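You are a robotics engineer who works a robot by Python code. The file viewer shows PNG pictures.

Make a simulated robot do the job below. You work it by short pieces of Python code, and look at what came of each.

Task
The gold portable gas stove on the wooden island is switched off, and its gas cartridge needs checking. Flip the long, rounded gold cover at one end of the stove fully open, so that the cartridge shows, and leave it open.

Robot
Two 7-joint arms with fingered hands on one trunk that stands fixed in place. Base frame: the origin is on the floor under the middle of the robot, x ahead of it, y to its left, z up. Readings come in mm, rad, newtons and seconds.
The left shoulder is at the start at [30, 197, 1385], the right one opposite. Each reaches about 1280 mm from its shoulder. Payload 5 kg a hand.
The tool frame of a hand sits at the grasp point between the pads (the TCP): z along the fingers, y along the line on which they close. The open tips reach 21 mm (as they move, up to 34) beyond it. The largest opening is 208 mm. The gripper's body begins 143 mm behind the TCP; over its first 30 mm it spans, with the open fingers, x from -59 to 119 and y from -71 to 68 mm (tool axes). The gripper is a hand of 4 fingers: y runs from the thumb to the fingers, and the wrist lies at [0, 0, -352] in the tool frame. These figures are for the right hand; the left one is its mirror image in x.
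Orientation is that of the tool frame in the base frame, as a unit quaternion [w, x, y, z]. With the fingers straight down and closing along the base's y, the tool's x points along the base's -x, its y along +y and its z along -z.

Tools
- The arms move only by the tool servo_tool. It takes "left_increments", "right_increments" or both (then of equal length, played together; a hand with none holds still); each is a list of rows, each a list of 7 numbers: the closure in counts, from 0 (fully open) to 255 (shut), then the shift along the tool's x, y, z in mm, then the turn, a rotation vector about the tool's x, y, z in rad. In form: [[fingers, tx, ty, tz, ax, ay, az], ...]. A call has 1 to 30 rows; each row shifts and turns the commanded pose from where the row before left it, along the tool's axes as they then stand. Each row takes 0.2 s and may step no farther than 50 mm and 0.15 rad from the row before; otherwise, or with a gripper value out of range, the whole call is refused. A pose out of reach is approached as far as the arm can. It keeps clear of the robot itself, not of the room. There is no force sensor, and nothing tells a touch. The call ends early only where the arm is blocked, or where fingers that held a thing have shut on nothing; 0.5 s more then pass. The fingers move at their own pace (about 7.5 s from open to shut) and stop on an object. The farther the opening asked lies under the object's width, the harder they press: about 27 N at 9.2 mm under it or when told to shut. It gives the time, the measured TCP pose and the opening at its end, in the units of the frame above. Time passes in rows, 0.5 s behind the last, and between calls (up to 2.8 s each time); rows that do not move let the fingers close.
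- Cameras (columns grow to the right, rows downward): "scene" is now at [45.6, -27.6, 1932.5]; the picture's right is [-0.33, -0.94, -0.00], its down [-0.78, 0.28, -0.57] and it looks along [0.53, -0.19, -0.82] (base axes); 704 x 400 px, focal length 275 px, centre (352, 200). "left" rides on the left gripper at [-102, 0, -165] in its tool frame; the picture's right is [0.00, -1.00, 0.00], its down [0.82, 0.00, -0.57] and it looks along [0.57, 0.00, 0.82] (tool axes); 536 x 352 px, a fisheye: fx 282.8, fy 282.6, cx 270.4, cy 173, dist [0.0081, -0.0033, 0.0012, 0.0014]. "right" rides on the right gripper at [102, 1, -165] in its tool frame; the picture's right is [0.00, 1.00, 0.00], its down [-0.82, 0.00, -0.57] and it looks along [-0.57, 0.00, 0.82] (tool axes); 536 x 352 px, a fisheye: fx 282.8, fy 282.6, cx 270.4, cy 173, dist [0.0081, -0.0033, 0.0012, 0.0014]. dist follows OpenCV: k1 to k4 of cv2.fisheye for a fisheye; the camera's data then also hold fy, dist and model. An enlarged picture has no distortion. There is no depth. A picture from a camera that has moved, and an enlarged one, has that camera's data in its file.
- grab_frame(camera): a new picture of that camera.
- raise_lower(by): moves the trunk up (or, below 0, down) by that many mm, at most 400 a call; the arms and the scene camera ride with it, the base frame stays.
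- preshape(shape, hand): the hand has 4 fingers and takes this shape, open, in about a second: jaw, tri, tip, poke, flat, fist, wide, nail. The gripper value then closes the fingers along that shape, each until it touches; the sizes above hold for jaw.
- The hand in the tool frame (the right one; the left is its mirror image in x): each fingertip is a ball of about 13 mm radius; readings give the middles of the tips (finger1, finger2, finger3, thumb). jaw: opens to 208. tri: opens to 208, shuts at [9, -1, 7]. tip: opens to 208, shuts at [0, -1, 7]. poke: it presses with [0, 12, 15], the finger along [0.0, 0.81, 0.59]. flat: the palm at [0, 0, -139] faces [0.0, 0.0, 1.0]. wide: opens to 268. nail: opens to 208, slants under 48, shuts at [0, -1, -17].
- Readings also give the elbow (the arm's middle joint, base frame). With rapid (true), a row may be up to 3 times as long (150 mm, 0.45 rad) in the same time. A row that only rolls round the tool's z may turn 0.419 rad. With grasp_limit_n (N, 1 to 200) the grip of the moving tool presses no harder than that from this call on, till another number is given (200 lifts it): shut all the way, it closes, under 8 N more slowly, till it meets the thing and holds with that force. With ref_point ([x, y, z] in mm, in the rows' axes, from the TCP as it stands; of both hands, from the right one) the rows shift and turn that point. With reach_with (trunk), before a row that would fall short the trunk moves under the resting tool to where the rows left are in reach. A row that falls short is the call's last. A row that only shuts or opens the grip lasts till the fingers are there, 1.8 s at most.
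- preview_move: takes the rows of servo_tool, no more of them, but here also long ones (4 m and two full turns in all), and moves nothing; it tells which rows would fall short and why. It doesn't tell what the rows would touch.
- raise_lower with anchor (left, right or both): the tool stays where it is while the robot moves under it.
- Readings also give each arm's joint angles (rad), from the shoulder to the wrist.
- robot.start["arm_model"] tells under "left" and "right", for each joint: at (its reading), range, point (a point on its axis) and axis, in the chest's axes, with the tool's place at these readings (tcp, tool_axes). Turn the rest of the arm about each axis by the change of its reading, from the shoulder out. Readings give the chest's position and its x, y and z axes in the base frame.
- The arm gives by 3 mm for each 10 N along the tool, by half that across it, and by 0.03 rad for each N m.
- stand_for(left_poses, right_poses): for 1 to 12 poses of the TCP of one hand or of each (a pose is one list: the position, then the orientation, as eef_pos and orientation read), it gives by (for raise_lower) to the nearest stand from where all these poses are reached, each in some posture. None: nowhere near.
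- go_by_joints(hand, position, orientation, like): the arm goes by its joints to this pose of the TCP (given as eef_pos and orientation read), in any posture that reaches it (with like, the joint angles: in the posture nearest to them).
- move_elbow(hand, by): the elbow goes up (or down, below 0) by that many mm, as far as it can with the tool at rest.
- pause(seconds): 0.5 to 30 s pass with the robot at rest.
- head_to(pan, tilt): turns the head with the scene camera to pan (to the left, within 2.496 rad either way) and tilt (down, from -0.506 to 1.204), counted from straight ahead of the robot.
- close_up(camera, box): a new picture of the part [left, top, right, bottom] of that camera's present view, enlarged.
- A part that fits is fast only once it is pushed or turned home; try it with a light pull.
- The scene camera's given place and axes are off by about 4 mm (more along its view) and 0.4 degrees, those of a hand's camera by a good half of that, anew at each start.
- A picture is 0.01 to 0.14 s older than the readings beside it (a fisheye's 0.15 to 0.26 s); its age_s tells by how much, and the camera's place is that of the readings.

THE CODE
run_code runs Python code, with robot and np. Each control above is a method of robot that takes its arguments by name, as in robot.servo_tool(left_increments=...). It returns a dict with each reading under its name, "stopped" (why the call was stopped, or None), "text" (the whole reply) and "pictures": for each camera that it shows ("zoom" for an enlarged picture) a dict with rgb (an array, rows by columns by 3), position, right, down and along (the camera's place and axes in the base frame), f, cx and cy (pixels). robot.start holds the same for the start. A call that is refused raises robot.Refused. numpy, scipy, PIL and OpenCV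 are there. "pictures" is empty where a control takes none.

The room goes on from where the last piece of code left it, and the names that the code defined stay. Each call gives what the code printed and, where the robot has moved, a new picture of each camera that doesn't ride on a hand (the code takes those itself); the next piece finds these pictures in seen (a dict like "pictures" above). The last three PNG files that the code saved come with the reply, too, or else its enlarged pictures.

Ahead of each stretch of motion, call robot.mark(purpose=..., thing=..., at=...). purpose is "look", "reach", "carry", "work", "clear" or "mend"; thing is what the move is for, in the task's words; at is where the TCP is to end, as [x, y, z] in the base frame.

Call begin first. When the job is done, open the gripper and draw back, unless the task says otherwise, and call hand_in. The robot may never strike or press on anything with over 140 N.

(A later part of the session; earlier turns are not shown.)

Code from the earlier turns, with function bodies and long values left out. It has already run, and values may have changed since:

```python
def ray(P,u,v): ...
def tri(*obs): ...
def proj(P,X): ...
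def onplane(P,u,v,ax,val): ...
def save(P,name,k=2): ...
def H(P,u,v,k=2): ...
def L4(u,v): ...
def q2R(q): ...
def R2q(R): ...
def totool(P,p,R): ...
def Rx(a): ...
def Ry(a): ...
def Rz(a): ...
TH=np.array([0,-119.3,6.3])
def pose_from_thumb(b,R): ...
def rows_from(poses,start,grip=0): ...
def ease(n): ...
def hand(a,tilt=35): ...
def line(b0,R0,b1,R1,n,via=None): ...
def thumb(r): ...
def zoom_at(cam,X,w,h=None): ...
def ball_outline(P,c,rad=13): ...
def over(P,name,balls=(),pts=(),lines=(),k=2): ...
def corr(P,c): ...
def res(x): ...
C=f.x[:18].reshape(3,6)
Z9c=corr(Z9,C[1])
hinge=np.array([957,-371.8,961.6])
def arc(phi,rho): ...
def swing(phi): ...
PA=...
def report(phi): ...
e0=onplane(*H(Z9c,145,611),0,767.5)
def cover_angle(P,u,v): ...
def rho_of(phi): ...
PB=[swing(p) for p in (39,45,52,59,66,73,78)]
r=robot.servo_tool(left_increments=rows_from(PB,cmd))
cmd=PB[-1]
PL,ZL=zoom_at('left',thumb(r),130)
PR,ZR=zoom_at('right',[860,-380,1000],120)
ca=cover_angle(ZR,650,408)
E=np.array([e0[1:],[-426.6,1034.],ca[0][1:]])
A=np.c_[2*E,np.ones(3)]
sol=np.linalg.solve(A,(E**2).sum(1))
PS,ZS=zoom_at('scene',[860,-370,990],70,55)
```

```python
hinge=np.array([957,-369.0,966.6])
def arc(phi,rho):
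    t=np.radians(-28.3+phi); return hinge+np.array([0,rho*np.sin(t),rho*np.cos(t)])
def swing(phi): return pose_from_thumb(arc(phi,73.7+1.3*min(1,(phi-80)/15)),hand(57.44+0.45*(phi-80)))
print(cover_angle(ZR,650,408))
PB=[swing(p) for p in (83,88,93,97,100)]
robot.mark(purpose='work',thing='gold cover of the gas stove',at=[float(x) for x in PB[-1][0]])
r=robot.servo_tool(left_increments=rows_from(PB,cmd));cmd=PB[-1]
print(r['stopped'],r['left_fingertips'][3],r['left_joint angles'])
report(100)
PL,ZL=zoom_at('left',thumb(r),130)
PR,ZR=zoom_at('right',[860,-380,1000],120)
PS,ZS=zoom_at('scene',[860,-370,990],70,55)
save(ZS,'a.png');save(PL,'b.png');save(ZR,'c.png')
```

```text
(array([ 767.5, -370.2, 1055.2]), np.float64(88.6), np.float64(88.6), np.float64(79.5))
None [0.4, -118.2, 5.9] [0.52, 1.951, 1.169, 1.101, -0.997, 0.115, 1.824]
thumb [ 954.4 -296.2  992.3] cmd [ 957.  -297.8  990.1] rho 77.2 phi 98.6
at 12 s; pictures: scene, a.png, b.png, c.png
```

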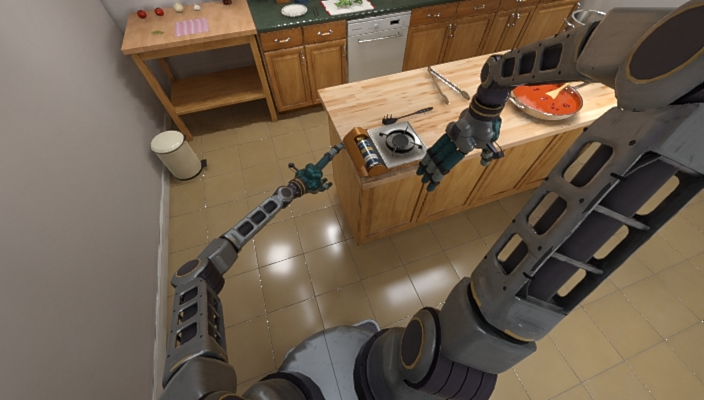

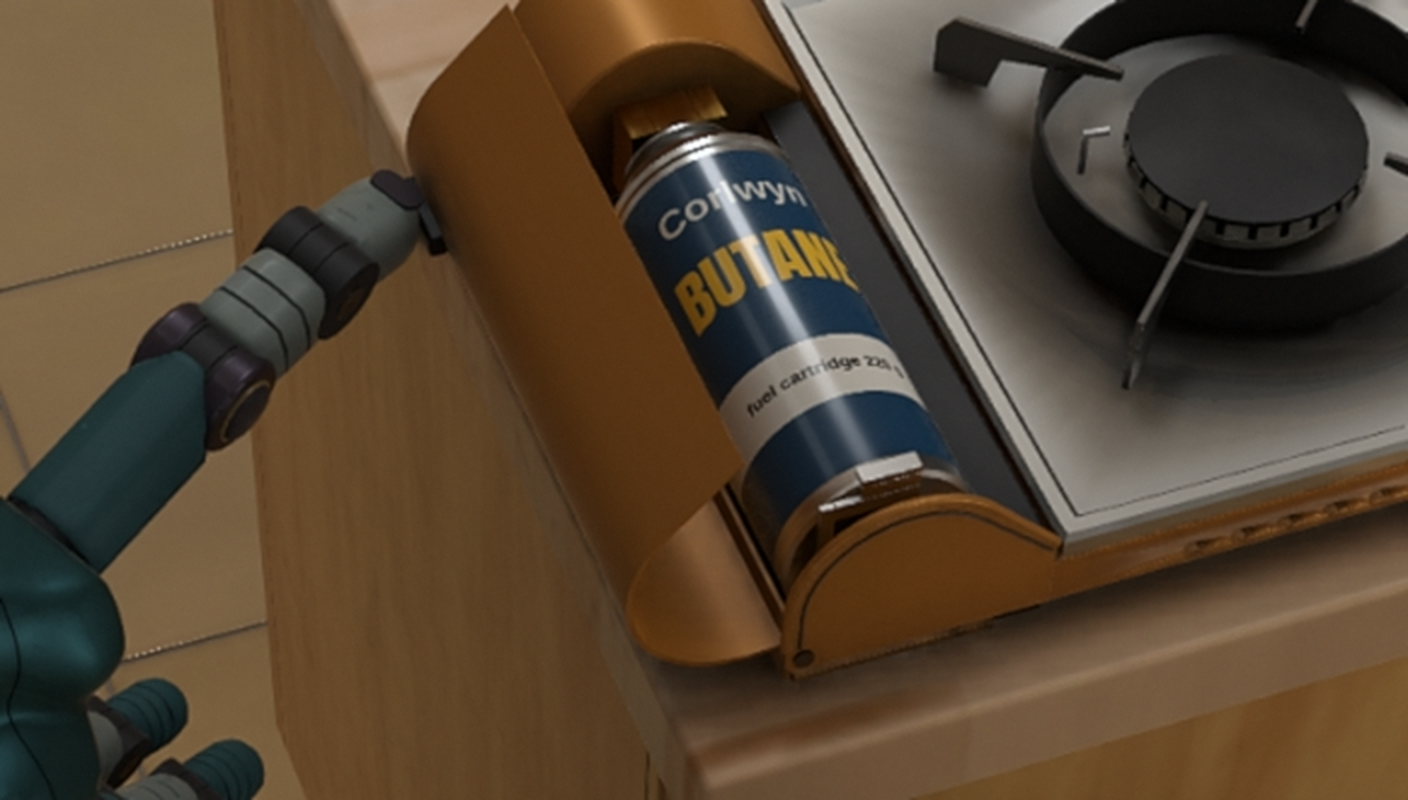

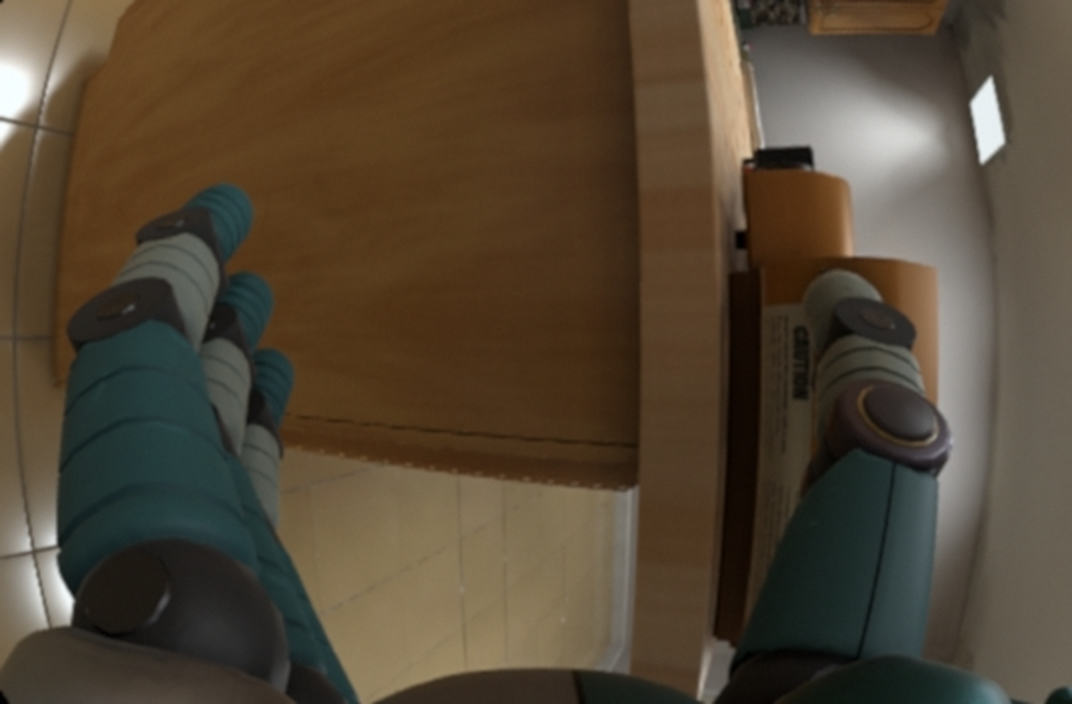

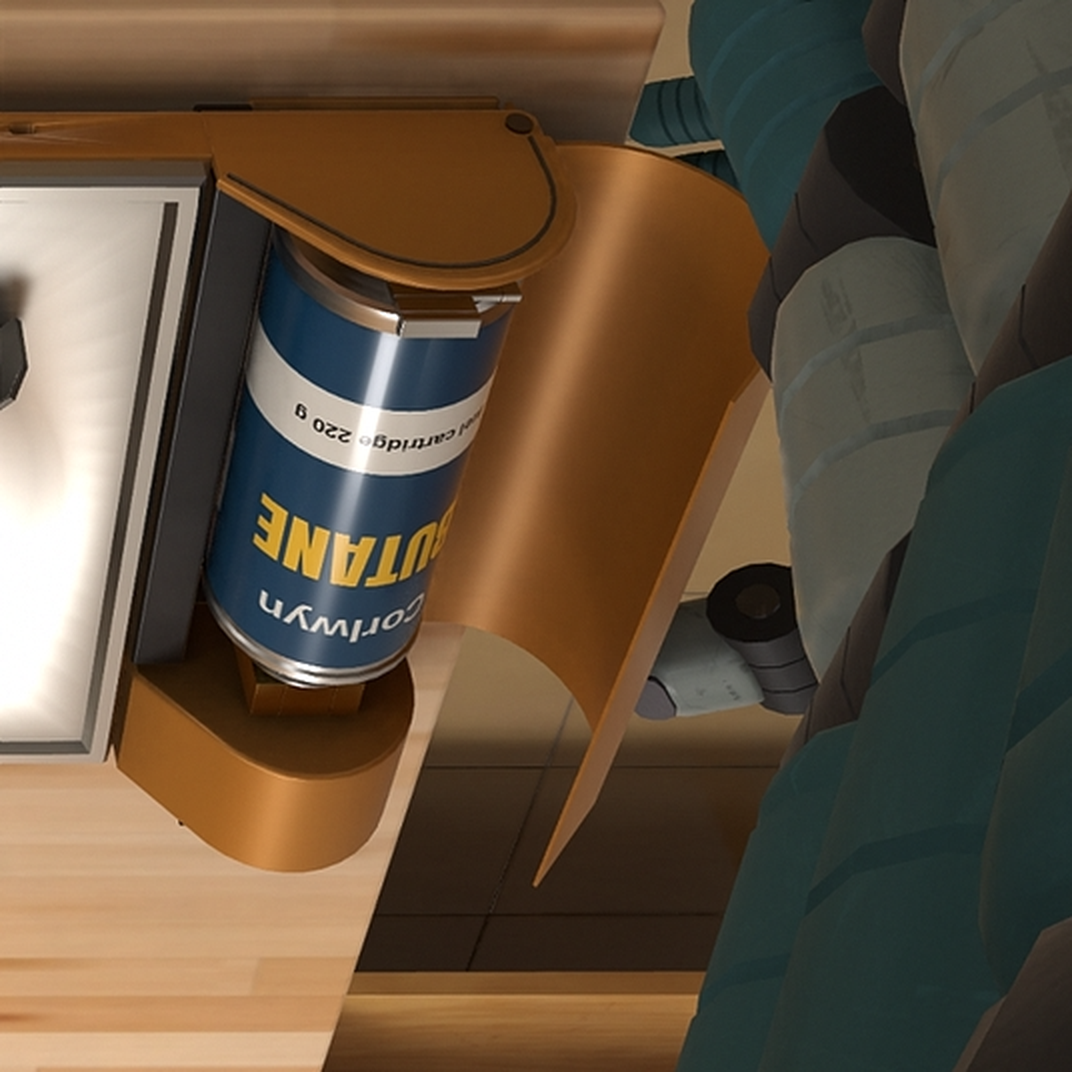

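```python
print(cover_angle(ZR,733,402),'far',onplane(*H(corr(ZR,C[1]),536,885),0,976),'rivet',onplane(*H(corr(ZR,C[1]),519,123),2,961.6))
PS,ZS2=zoom_at('scene',thumb(r),24,16)
PL,ZL2=zoom_at('left',[965,-330,975],90)
over(corr(ZS2,C[0]),'a.png',[thumb(r)]);save(ZL2,'b.png')
print(r['text'])
```

```text
(array([ 767.5, -350. , 1053.5]), np.float64(89.0), np.float64(88.6), np.float64(92.6)) far [ 976.  -350.3 1053.4] rivet [ 761.3 -371.8  961.6]
time: 11.8
left_eef_pos: [951.9, -244.5, 885.8]
left_orientation: [0.252, -0.163, 0.797, -0.524]
left_finger_gap: 207.1
left_shape: jaw
left_fingertips: [[-37.7, 116.7, 8.6], [-0.2, 117.3, 7.4], [36.7, 117.0, 7.4], [0.4, -118.2, 5.9]]
left_joint angles: [0.52, 1.951, 1.169, 1.101, -0.997, 0.115, 1.824]
left_elbow: [429.7, 302.1, 1141.1]
right_eef_pos: [511.6, -577.5, 1202.3]
right_orientation: [-0.001, -0.001, 1.0, 0.001]
right_finger_gap: 208.1
right_shape: jaw
right_fingertips: [[36.3, 116.3, 8.6], [0.0, 116.0, 9.5], [-37.5, 116.1, 9.1], [-0.3, -118.9, 5.9]]
right_joint angles: [0.579, 0.223, 0.026, 1.822, -0.375, 0.939, -1.927]
right_elbow: [151.4, -428.4, 1784.8]
left joints allow a turn about the tool's z of: [5.061, -3.142]
trunk travel left (down, up): [-237.0, 253.0]
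chest position: [5.6, -1.6, 1382.8]
chest axes: [[1.0, 0.0, -0.004], [0.0, 1.0, 0.0017], [0.004, -0.0017, 1.0]]
head pan, tilt: [-0.342, 0.963]
at 12 s; pictures: a.png, b.png
```

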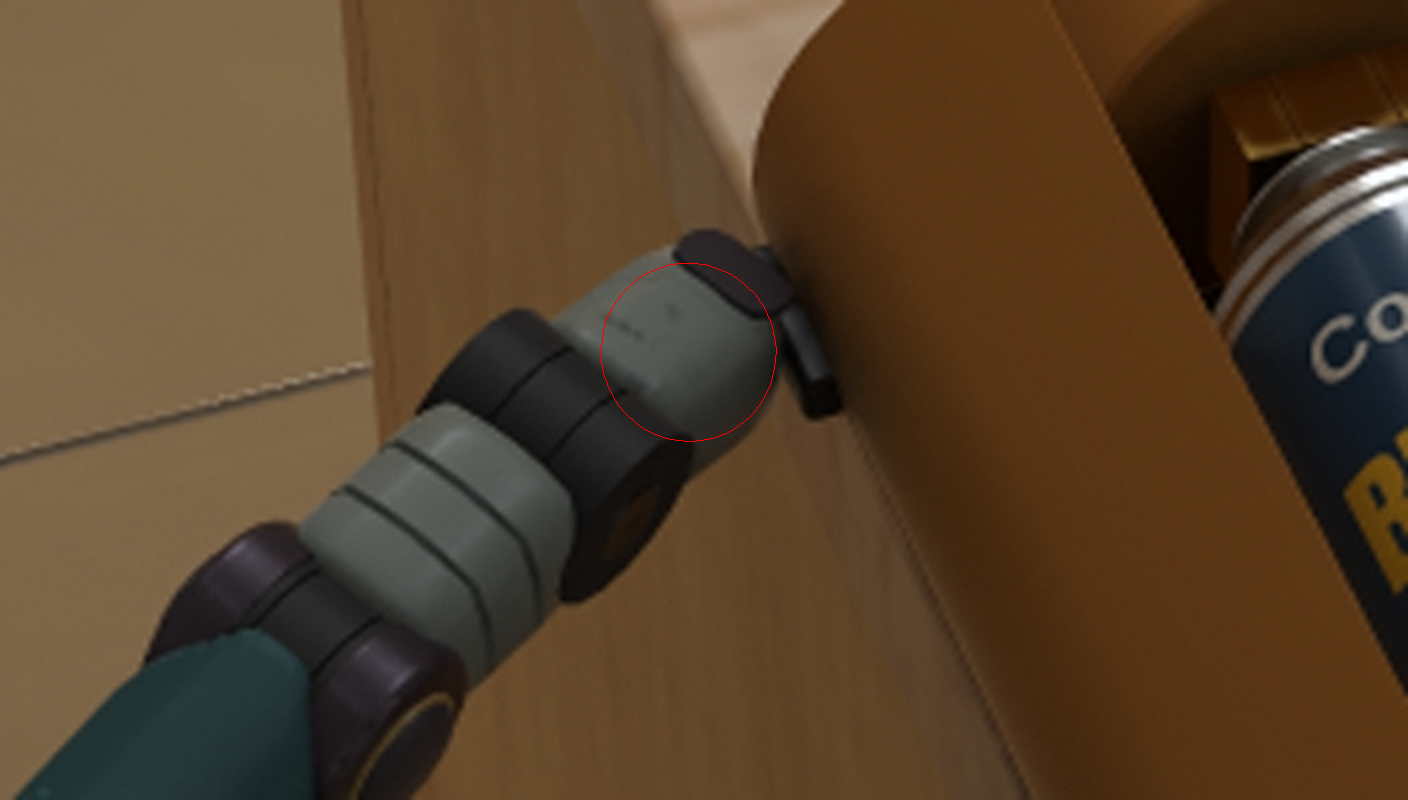

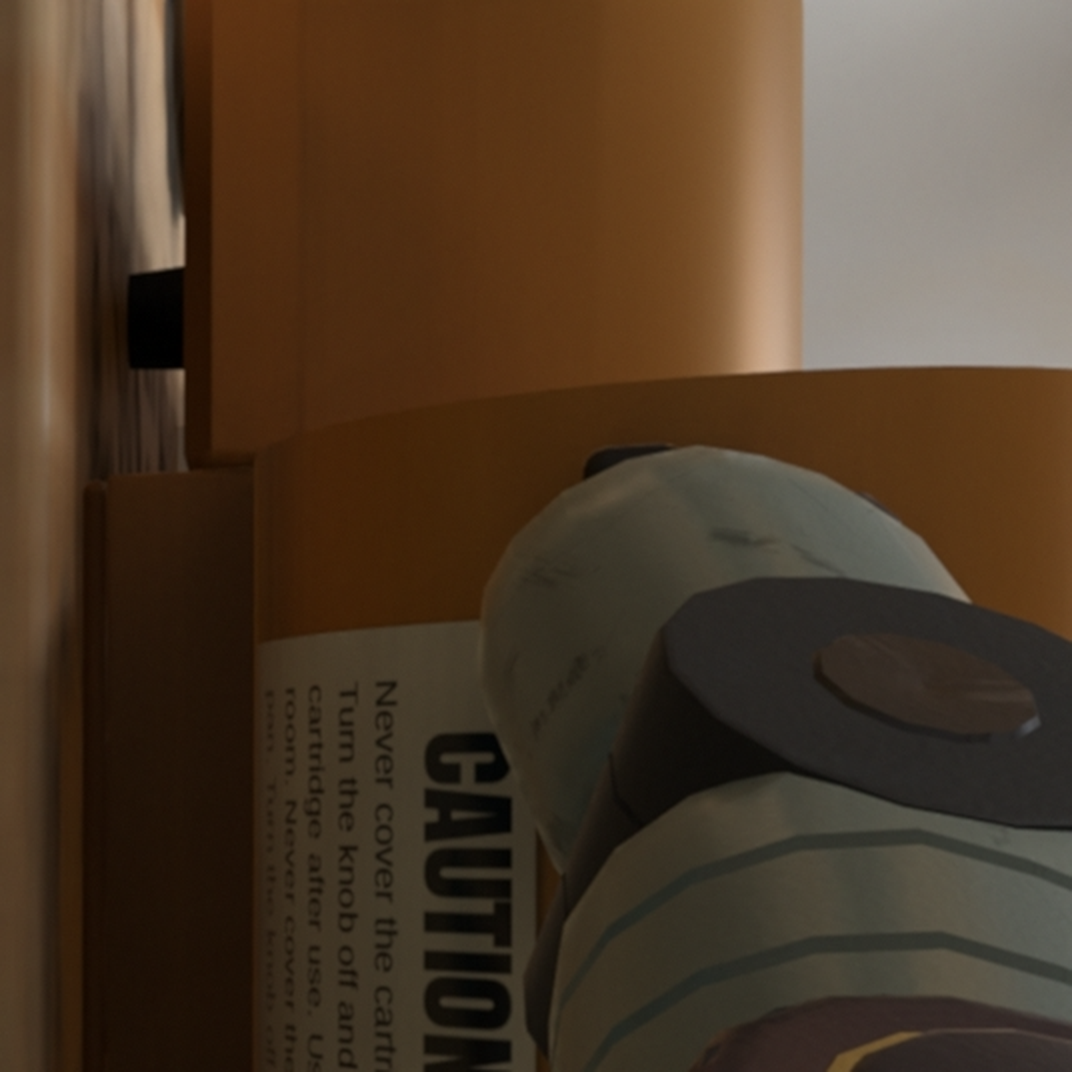

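```python
def pol(t,rho): t=np.radians(t); return hinge+np.array([-8,rho*np.sin(t),rho*np.cos(t)])
way=[(69,84,65),(59,94,62),(46,103,57),(32,110,51),(19,112,46),(8,110,42),(1.5,103,40),(0.5,94,40)]
PC=[pose_from_thumb(pol(t,rho)+np.array([8*max(0,1-(i+1)/5),0,0]),hand(a)) for i,(t,rho,a) in enumerate(way)]
PD=[pose_from_thumb(pol(t,93),hand(40)) for t in (3.5,6.5,9.5)]
pv=robot.preview_move(left_increments=rows_from(PC+PD,cmd))['text'];print(pv)
assert pv.startswith('every row')
robot.mark(purpose='reach',thing='gold cover of the gas stove',at=[float(x) for x in PC[-1][0]])
r=robot.servo_tool(left_increments=rows_from(PC,cmd));cmd=PC[-1]
print(r['stopped'],r['left_fingertips'][3]);report(0)
PR,ZRa=zoom_at('right',[860,-380,1000],120)
if r['stopped'] is None:
    robot.mark(purpose='work',thing='gold cover of the gas stove',at=[float(x) for x in PD[-1][0]])
    r=robot.servo_tool(left_increments=rows_from(PD,cmd));cmd=PD[-1]
    print(r['stopped'],r['left_fingertips'][3]);report(0)
PR,ZR=zoom_at('right',[860,-380,1000],120)
save(ZRa,'a.png');save(ZR,'c.png')
```

```text
every row is in reach
left fingertips at the last pose, as now bent (base frame): [[979.0, -159.0, 924.0], [948.0, -173.0, 908.0], [918.0, -186.0, 891.0], [947.0, -352.0, 1060.0]]
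None [0.5, -118.5, 4.8]
thumb [ 947.  -365.5 1064.5] cmd [ 949.  -368.2 1060.6] rho 98.0 phi 30.0
None [0.6, -122.4, 5.0]
thumb [ 945.7 -354.2 1065. ] cmd [ 949.  -353.7 1058.3] rho 99.5 phi 36.6
at 15 s; pictures: scene, a.png, c.png
```

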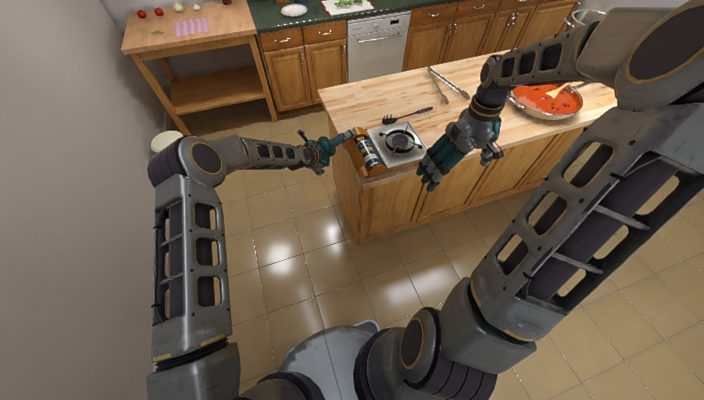

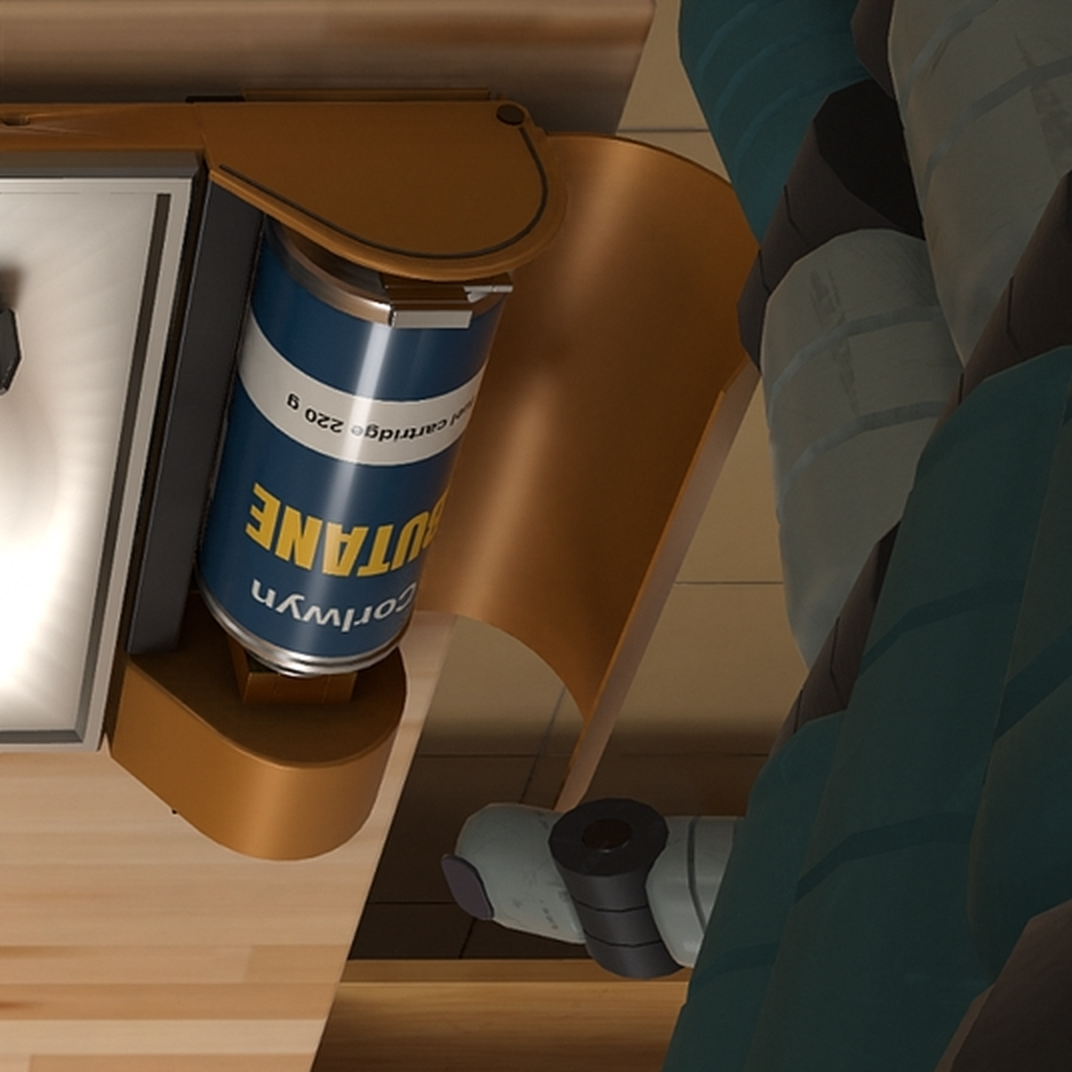

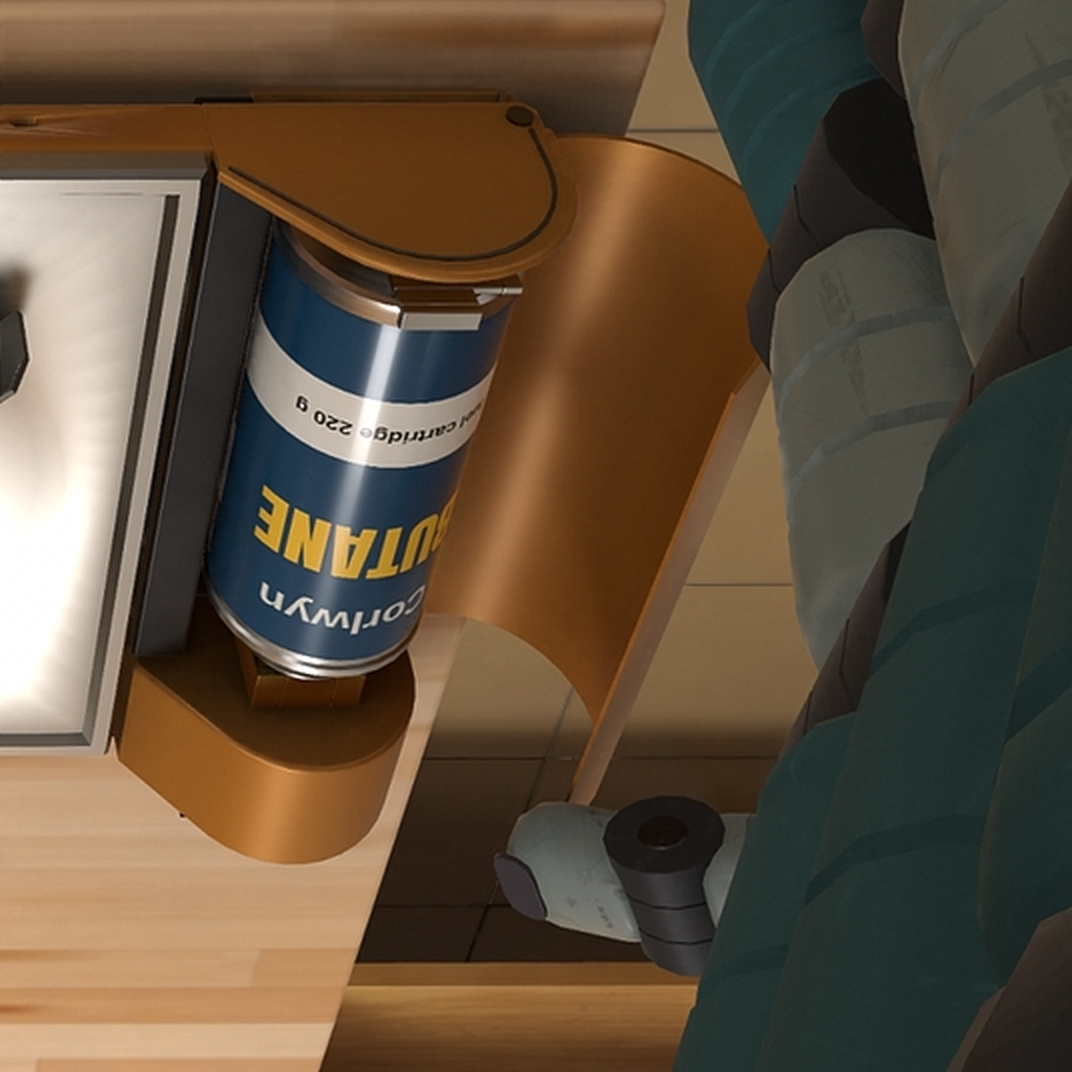

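```python
print(cover_angle(ZR,735,394))
b0=cmd[0]+cmd[1]@TH
PE=line(b0,cmd[1],[830,-200,1200],hand(20,25),9,via=[925,-350,1150])
pv=robot.preview_move(left_increments=rows_from(PE,cmd))['text'];print(pv)
assert pv.startswith('every row')
robot.mark(purpose='clear',thing='gold cover of the gas stove',at=[float(x) for x in PE[-1][0]])
r=robot.servo_tool(left_increments=rows_from(PE,cmd));cmd=PE[-1]
print(r['stopped'],thumb(r),r['left_finger_gap'])
PR,ZR=zoom_at('right',[860,-380,1000],120)
ZS=robot.close_up(camera='scene',box=[335,105,445,190])['pictures']['zoom']
save(ZS,'a.png');save(ZR,'c.png')
```

```text
(array([ 767.5, -347.7, 1051.3]), np.float64(87.3), np.float64(88.6), np.float64(94.4))
every row is in reach
left fingertips at the last pose, as now bent (base frame): [[862.0, 28.0, 1135.0], [829.0, 22.0, 1120.0], [795.0, 17.0, 1105.0], [827.0, -201.0, 1204.0]]
None [ 828.33983978 -199.18199497 1201.51440638] 207.6
at 17 s; pictures: scene, a.png, c.png
```

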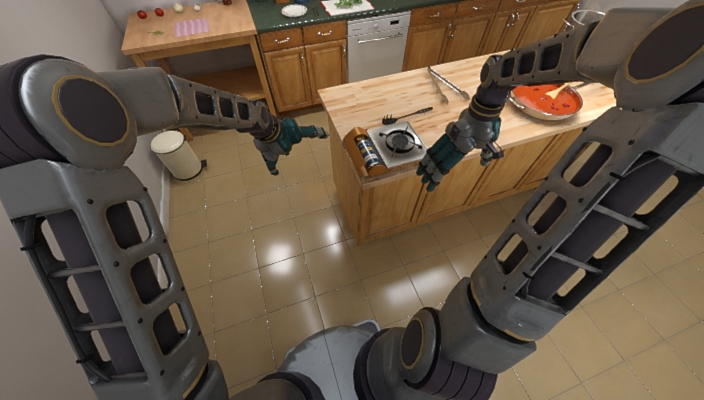

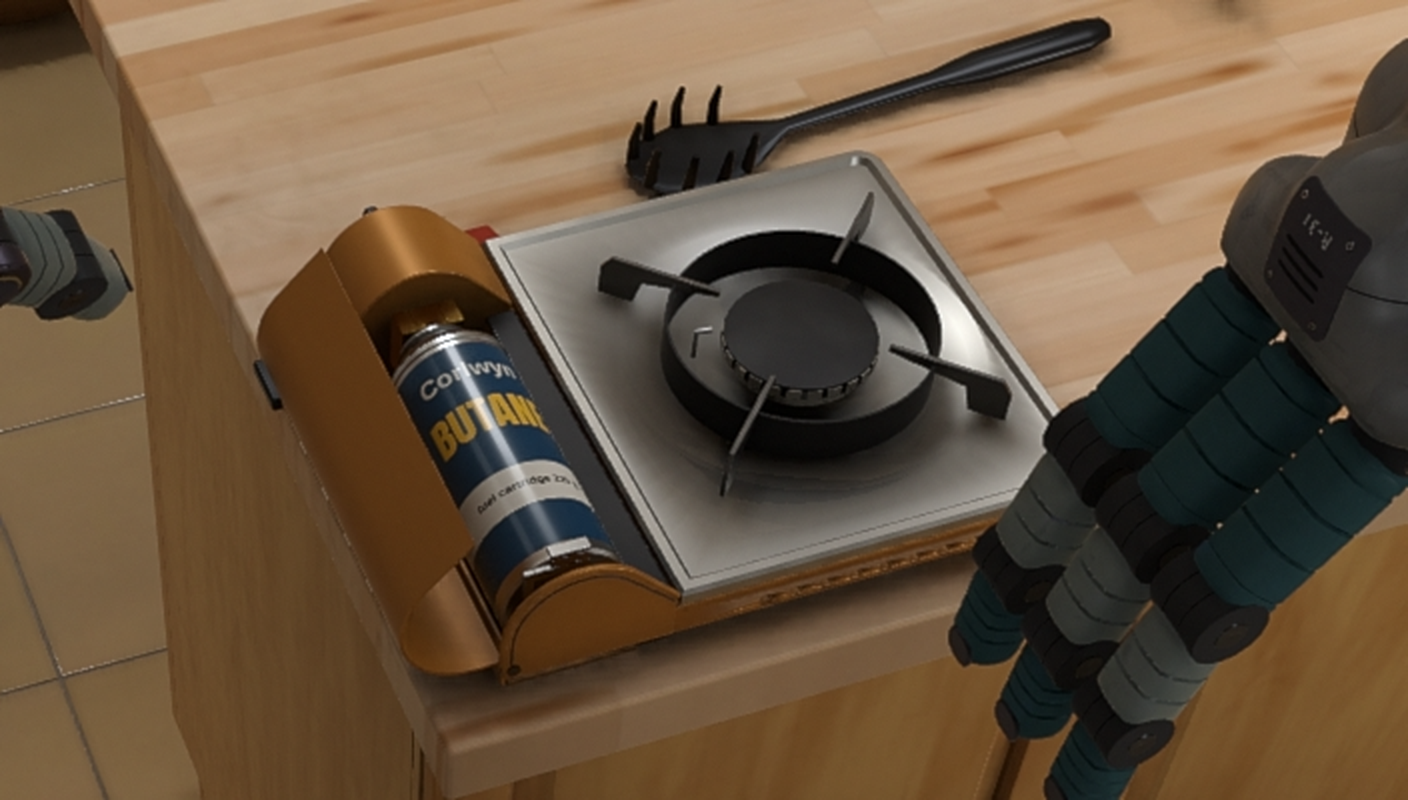

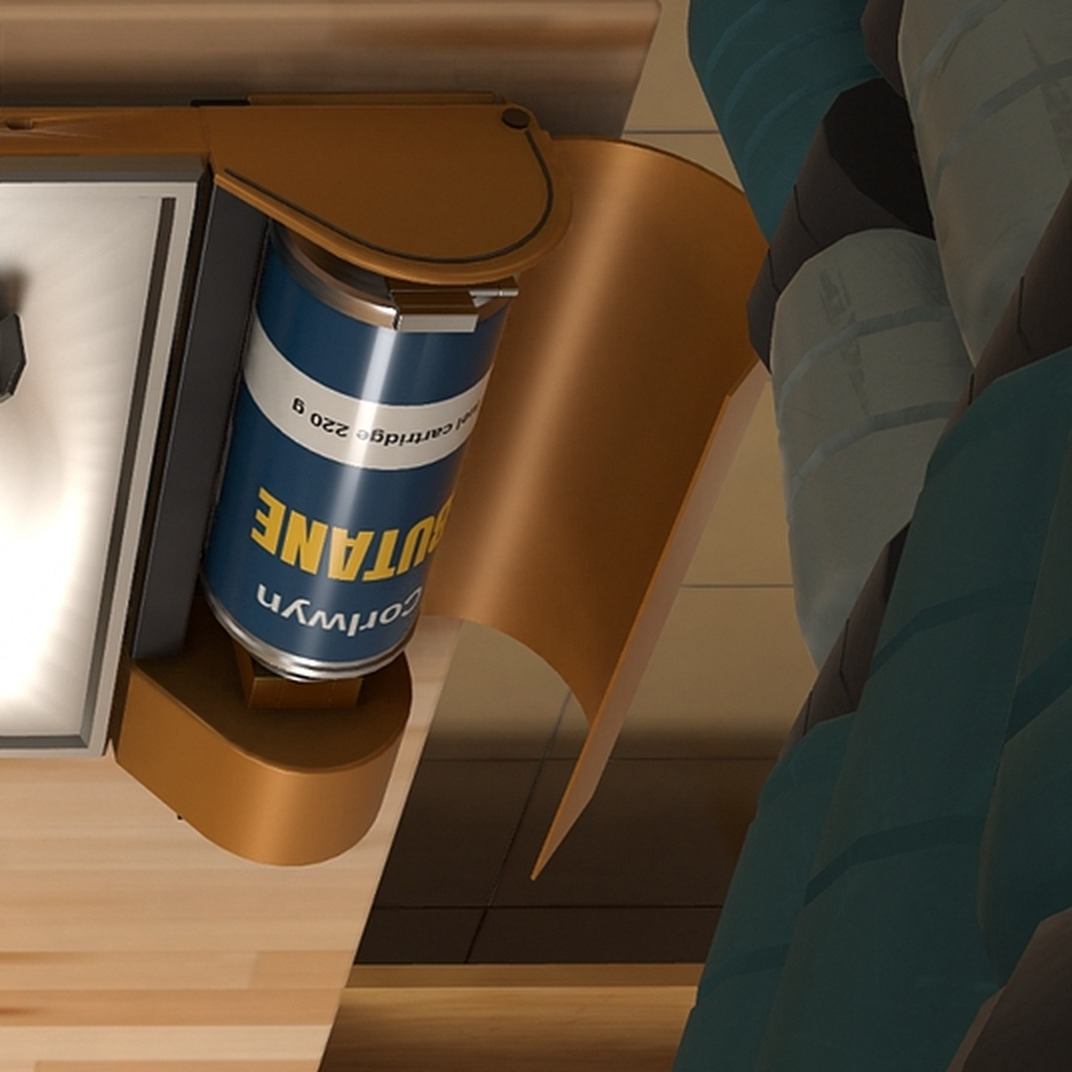

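Request:
hand_in()

```text
Handed in.
```

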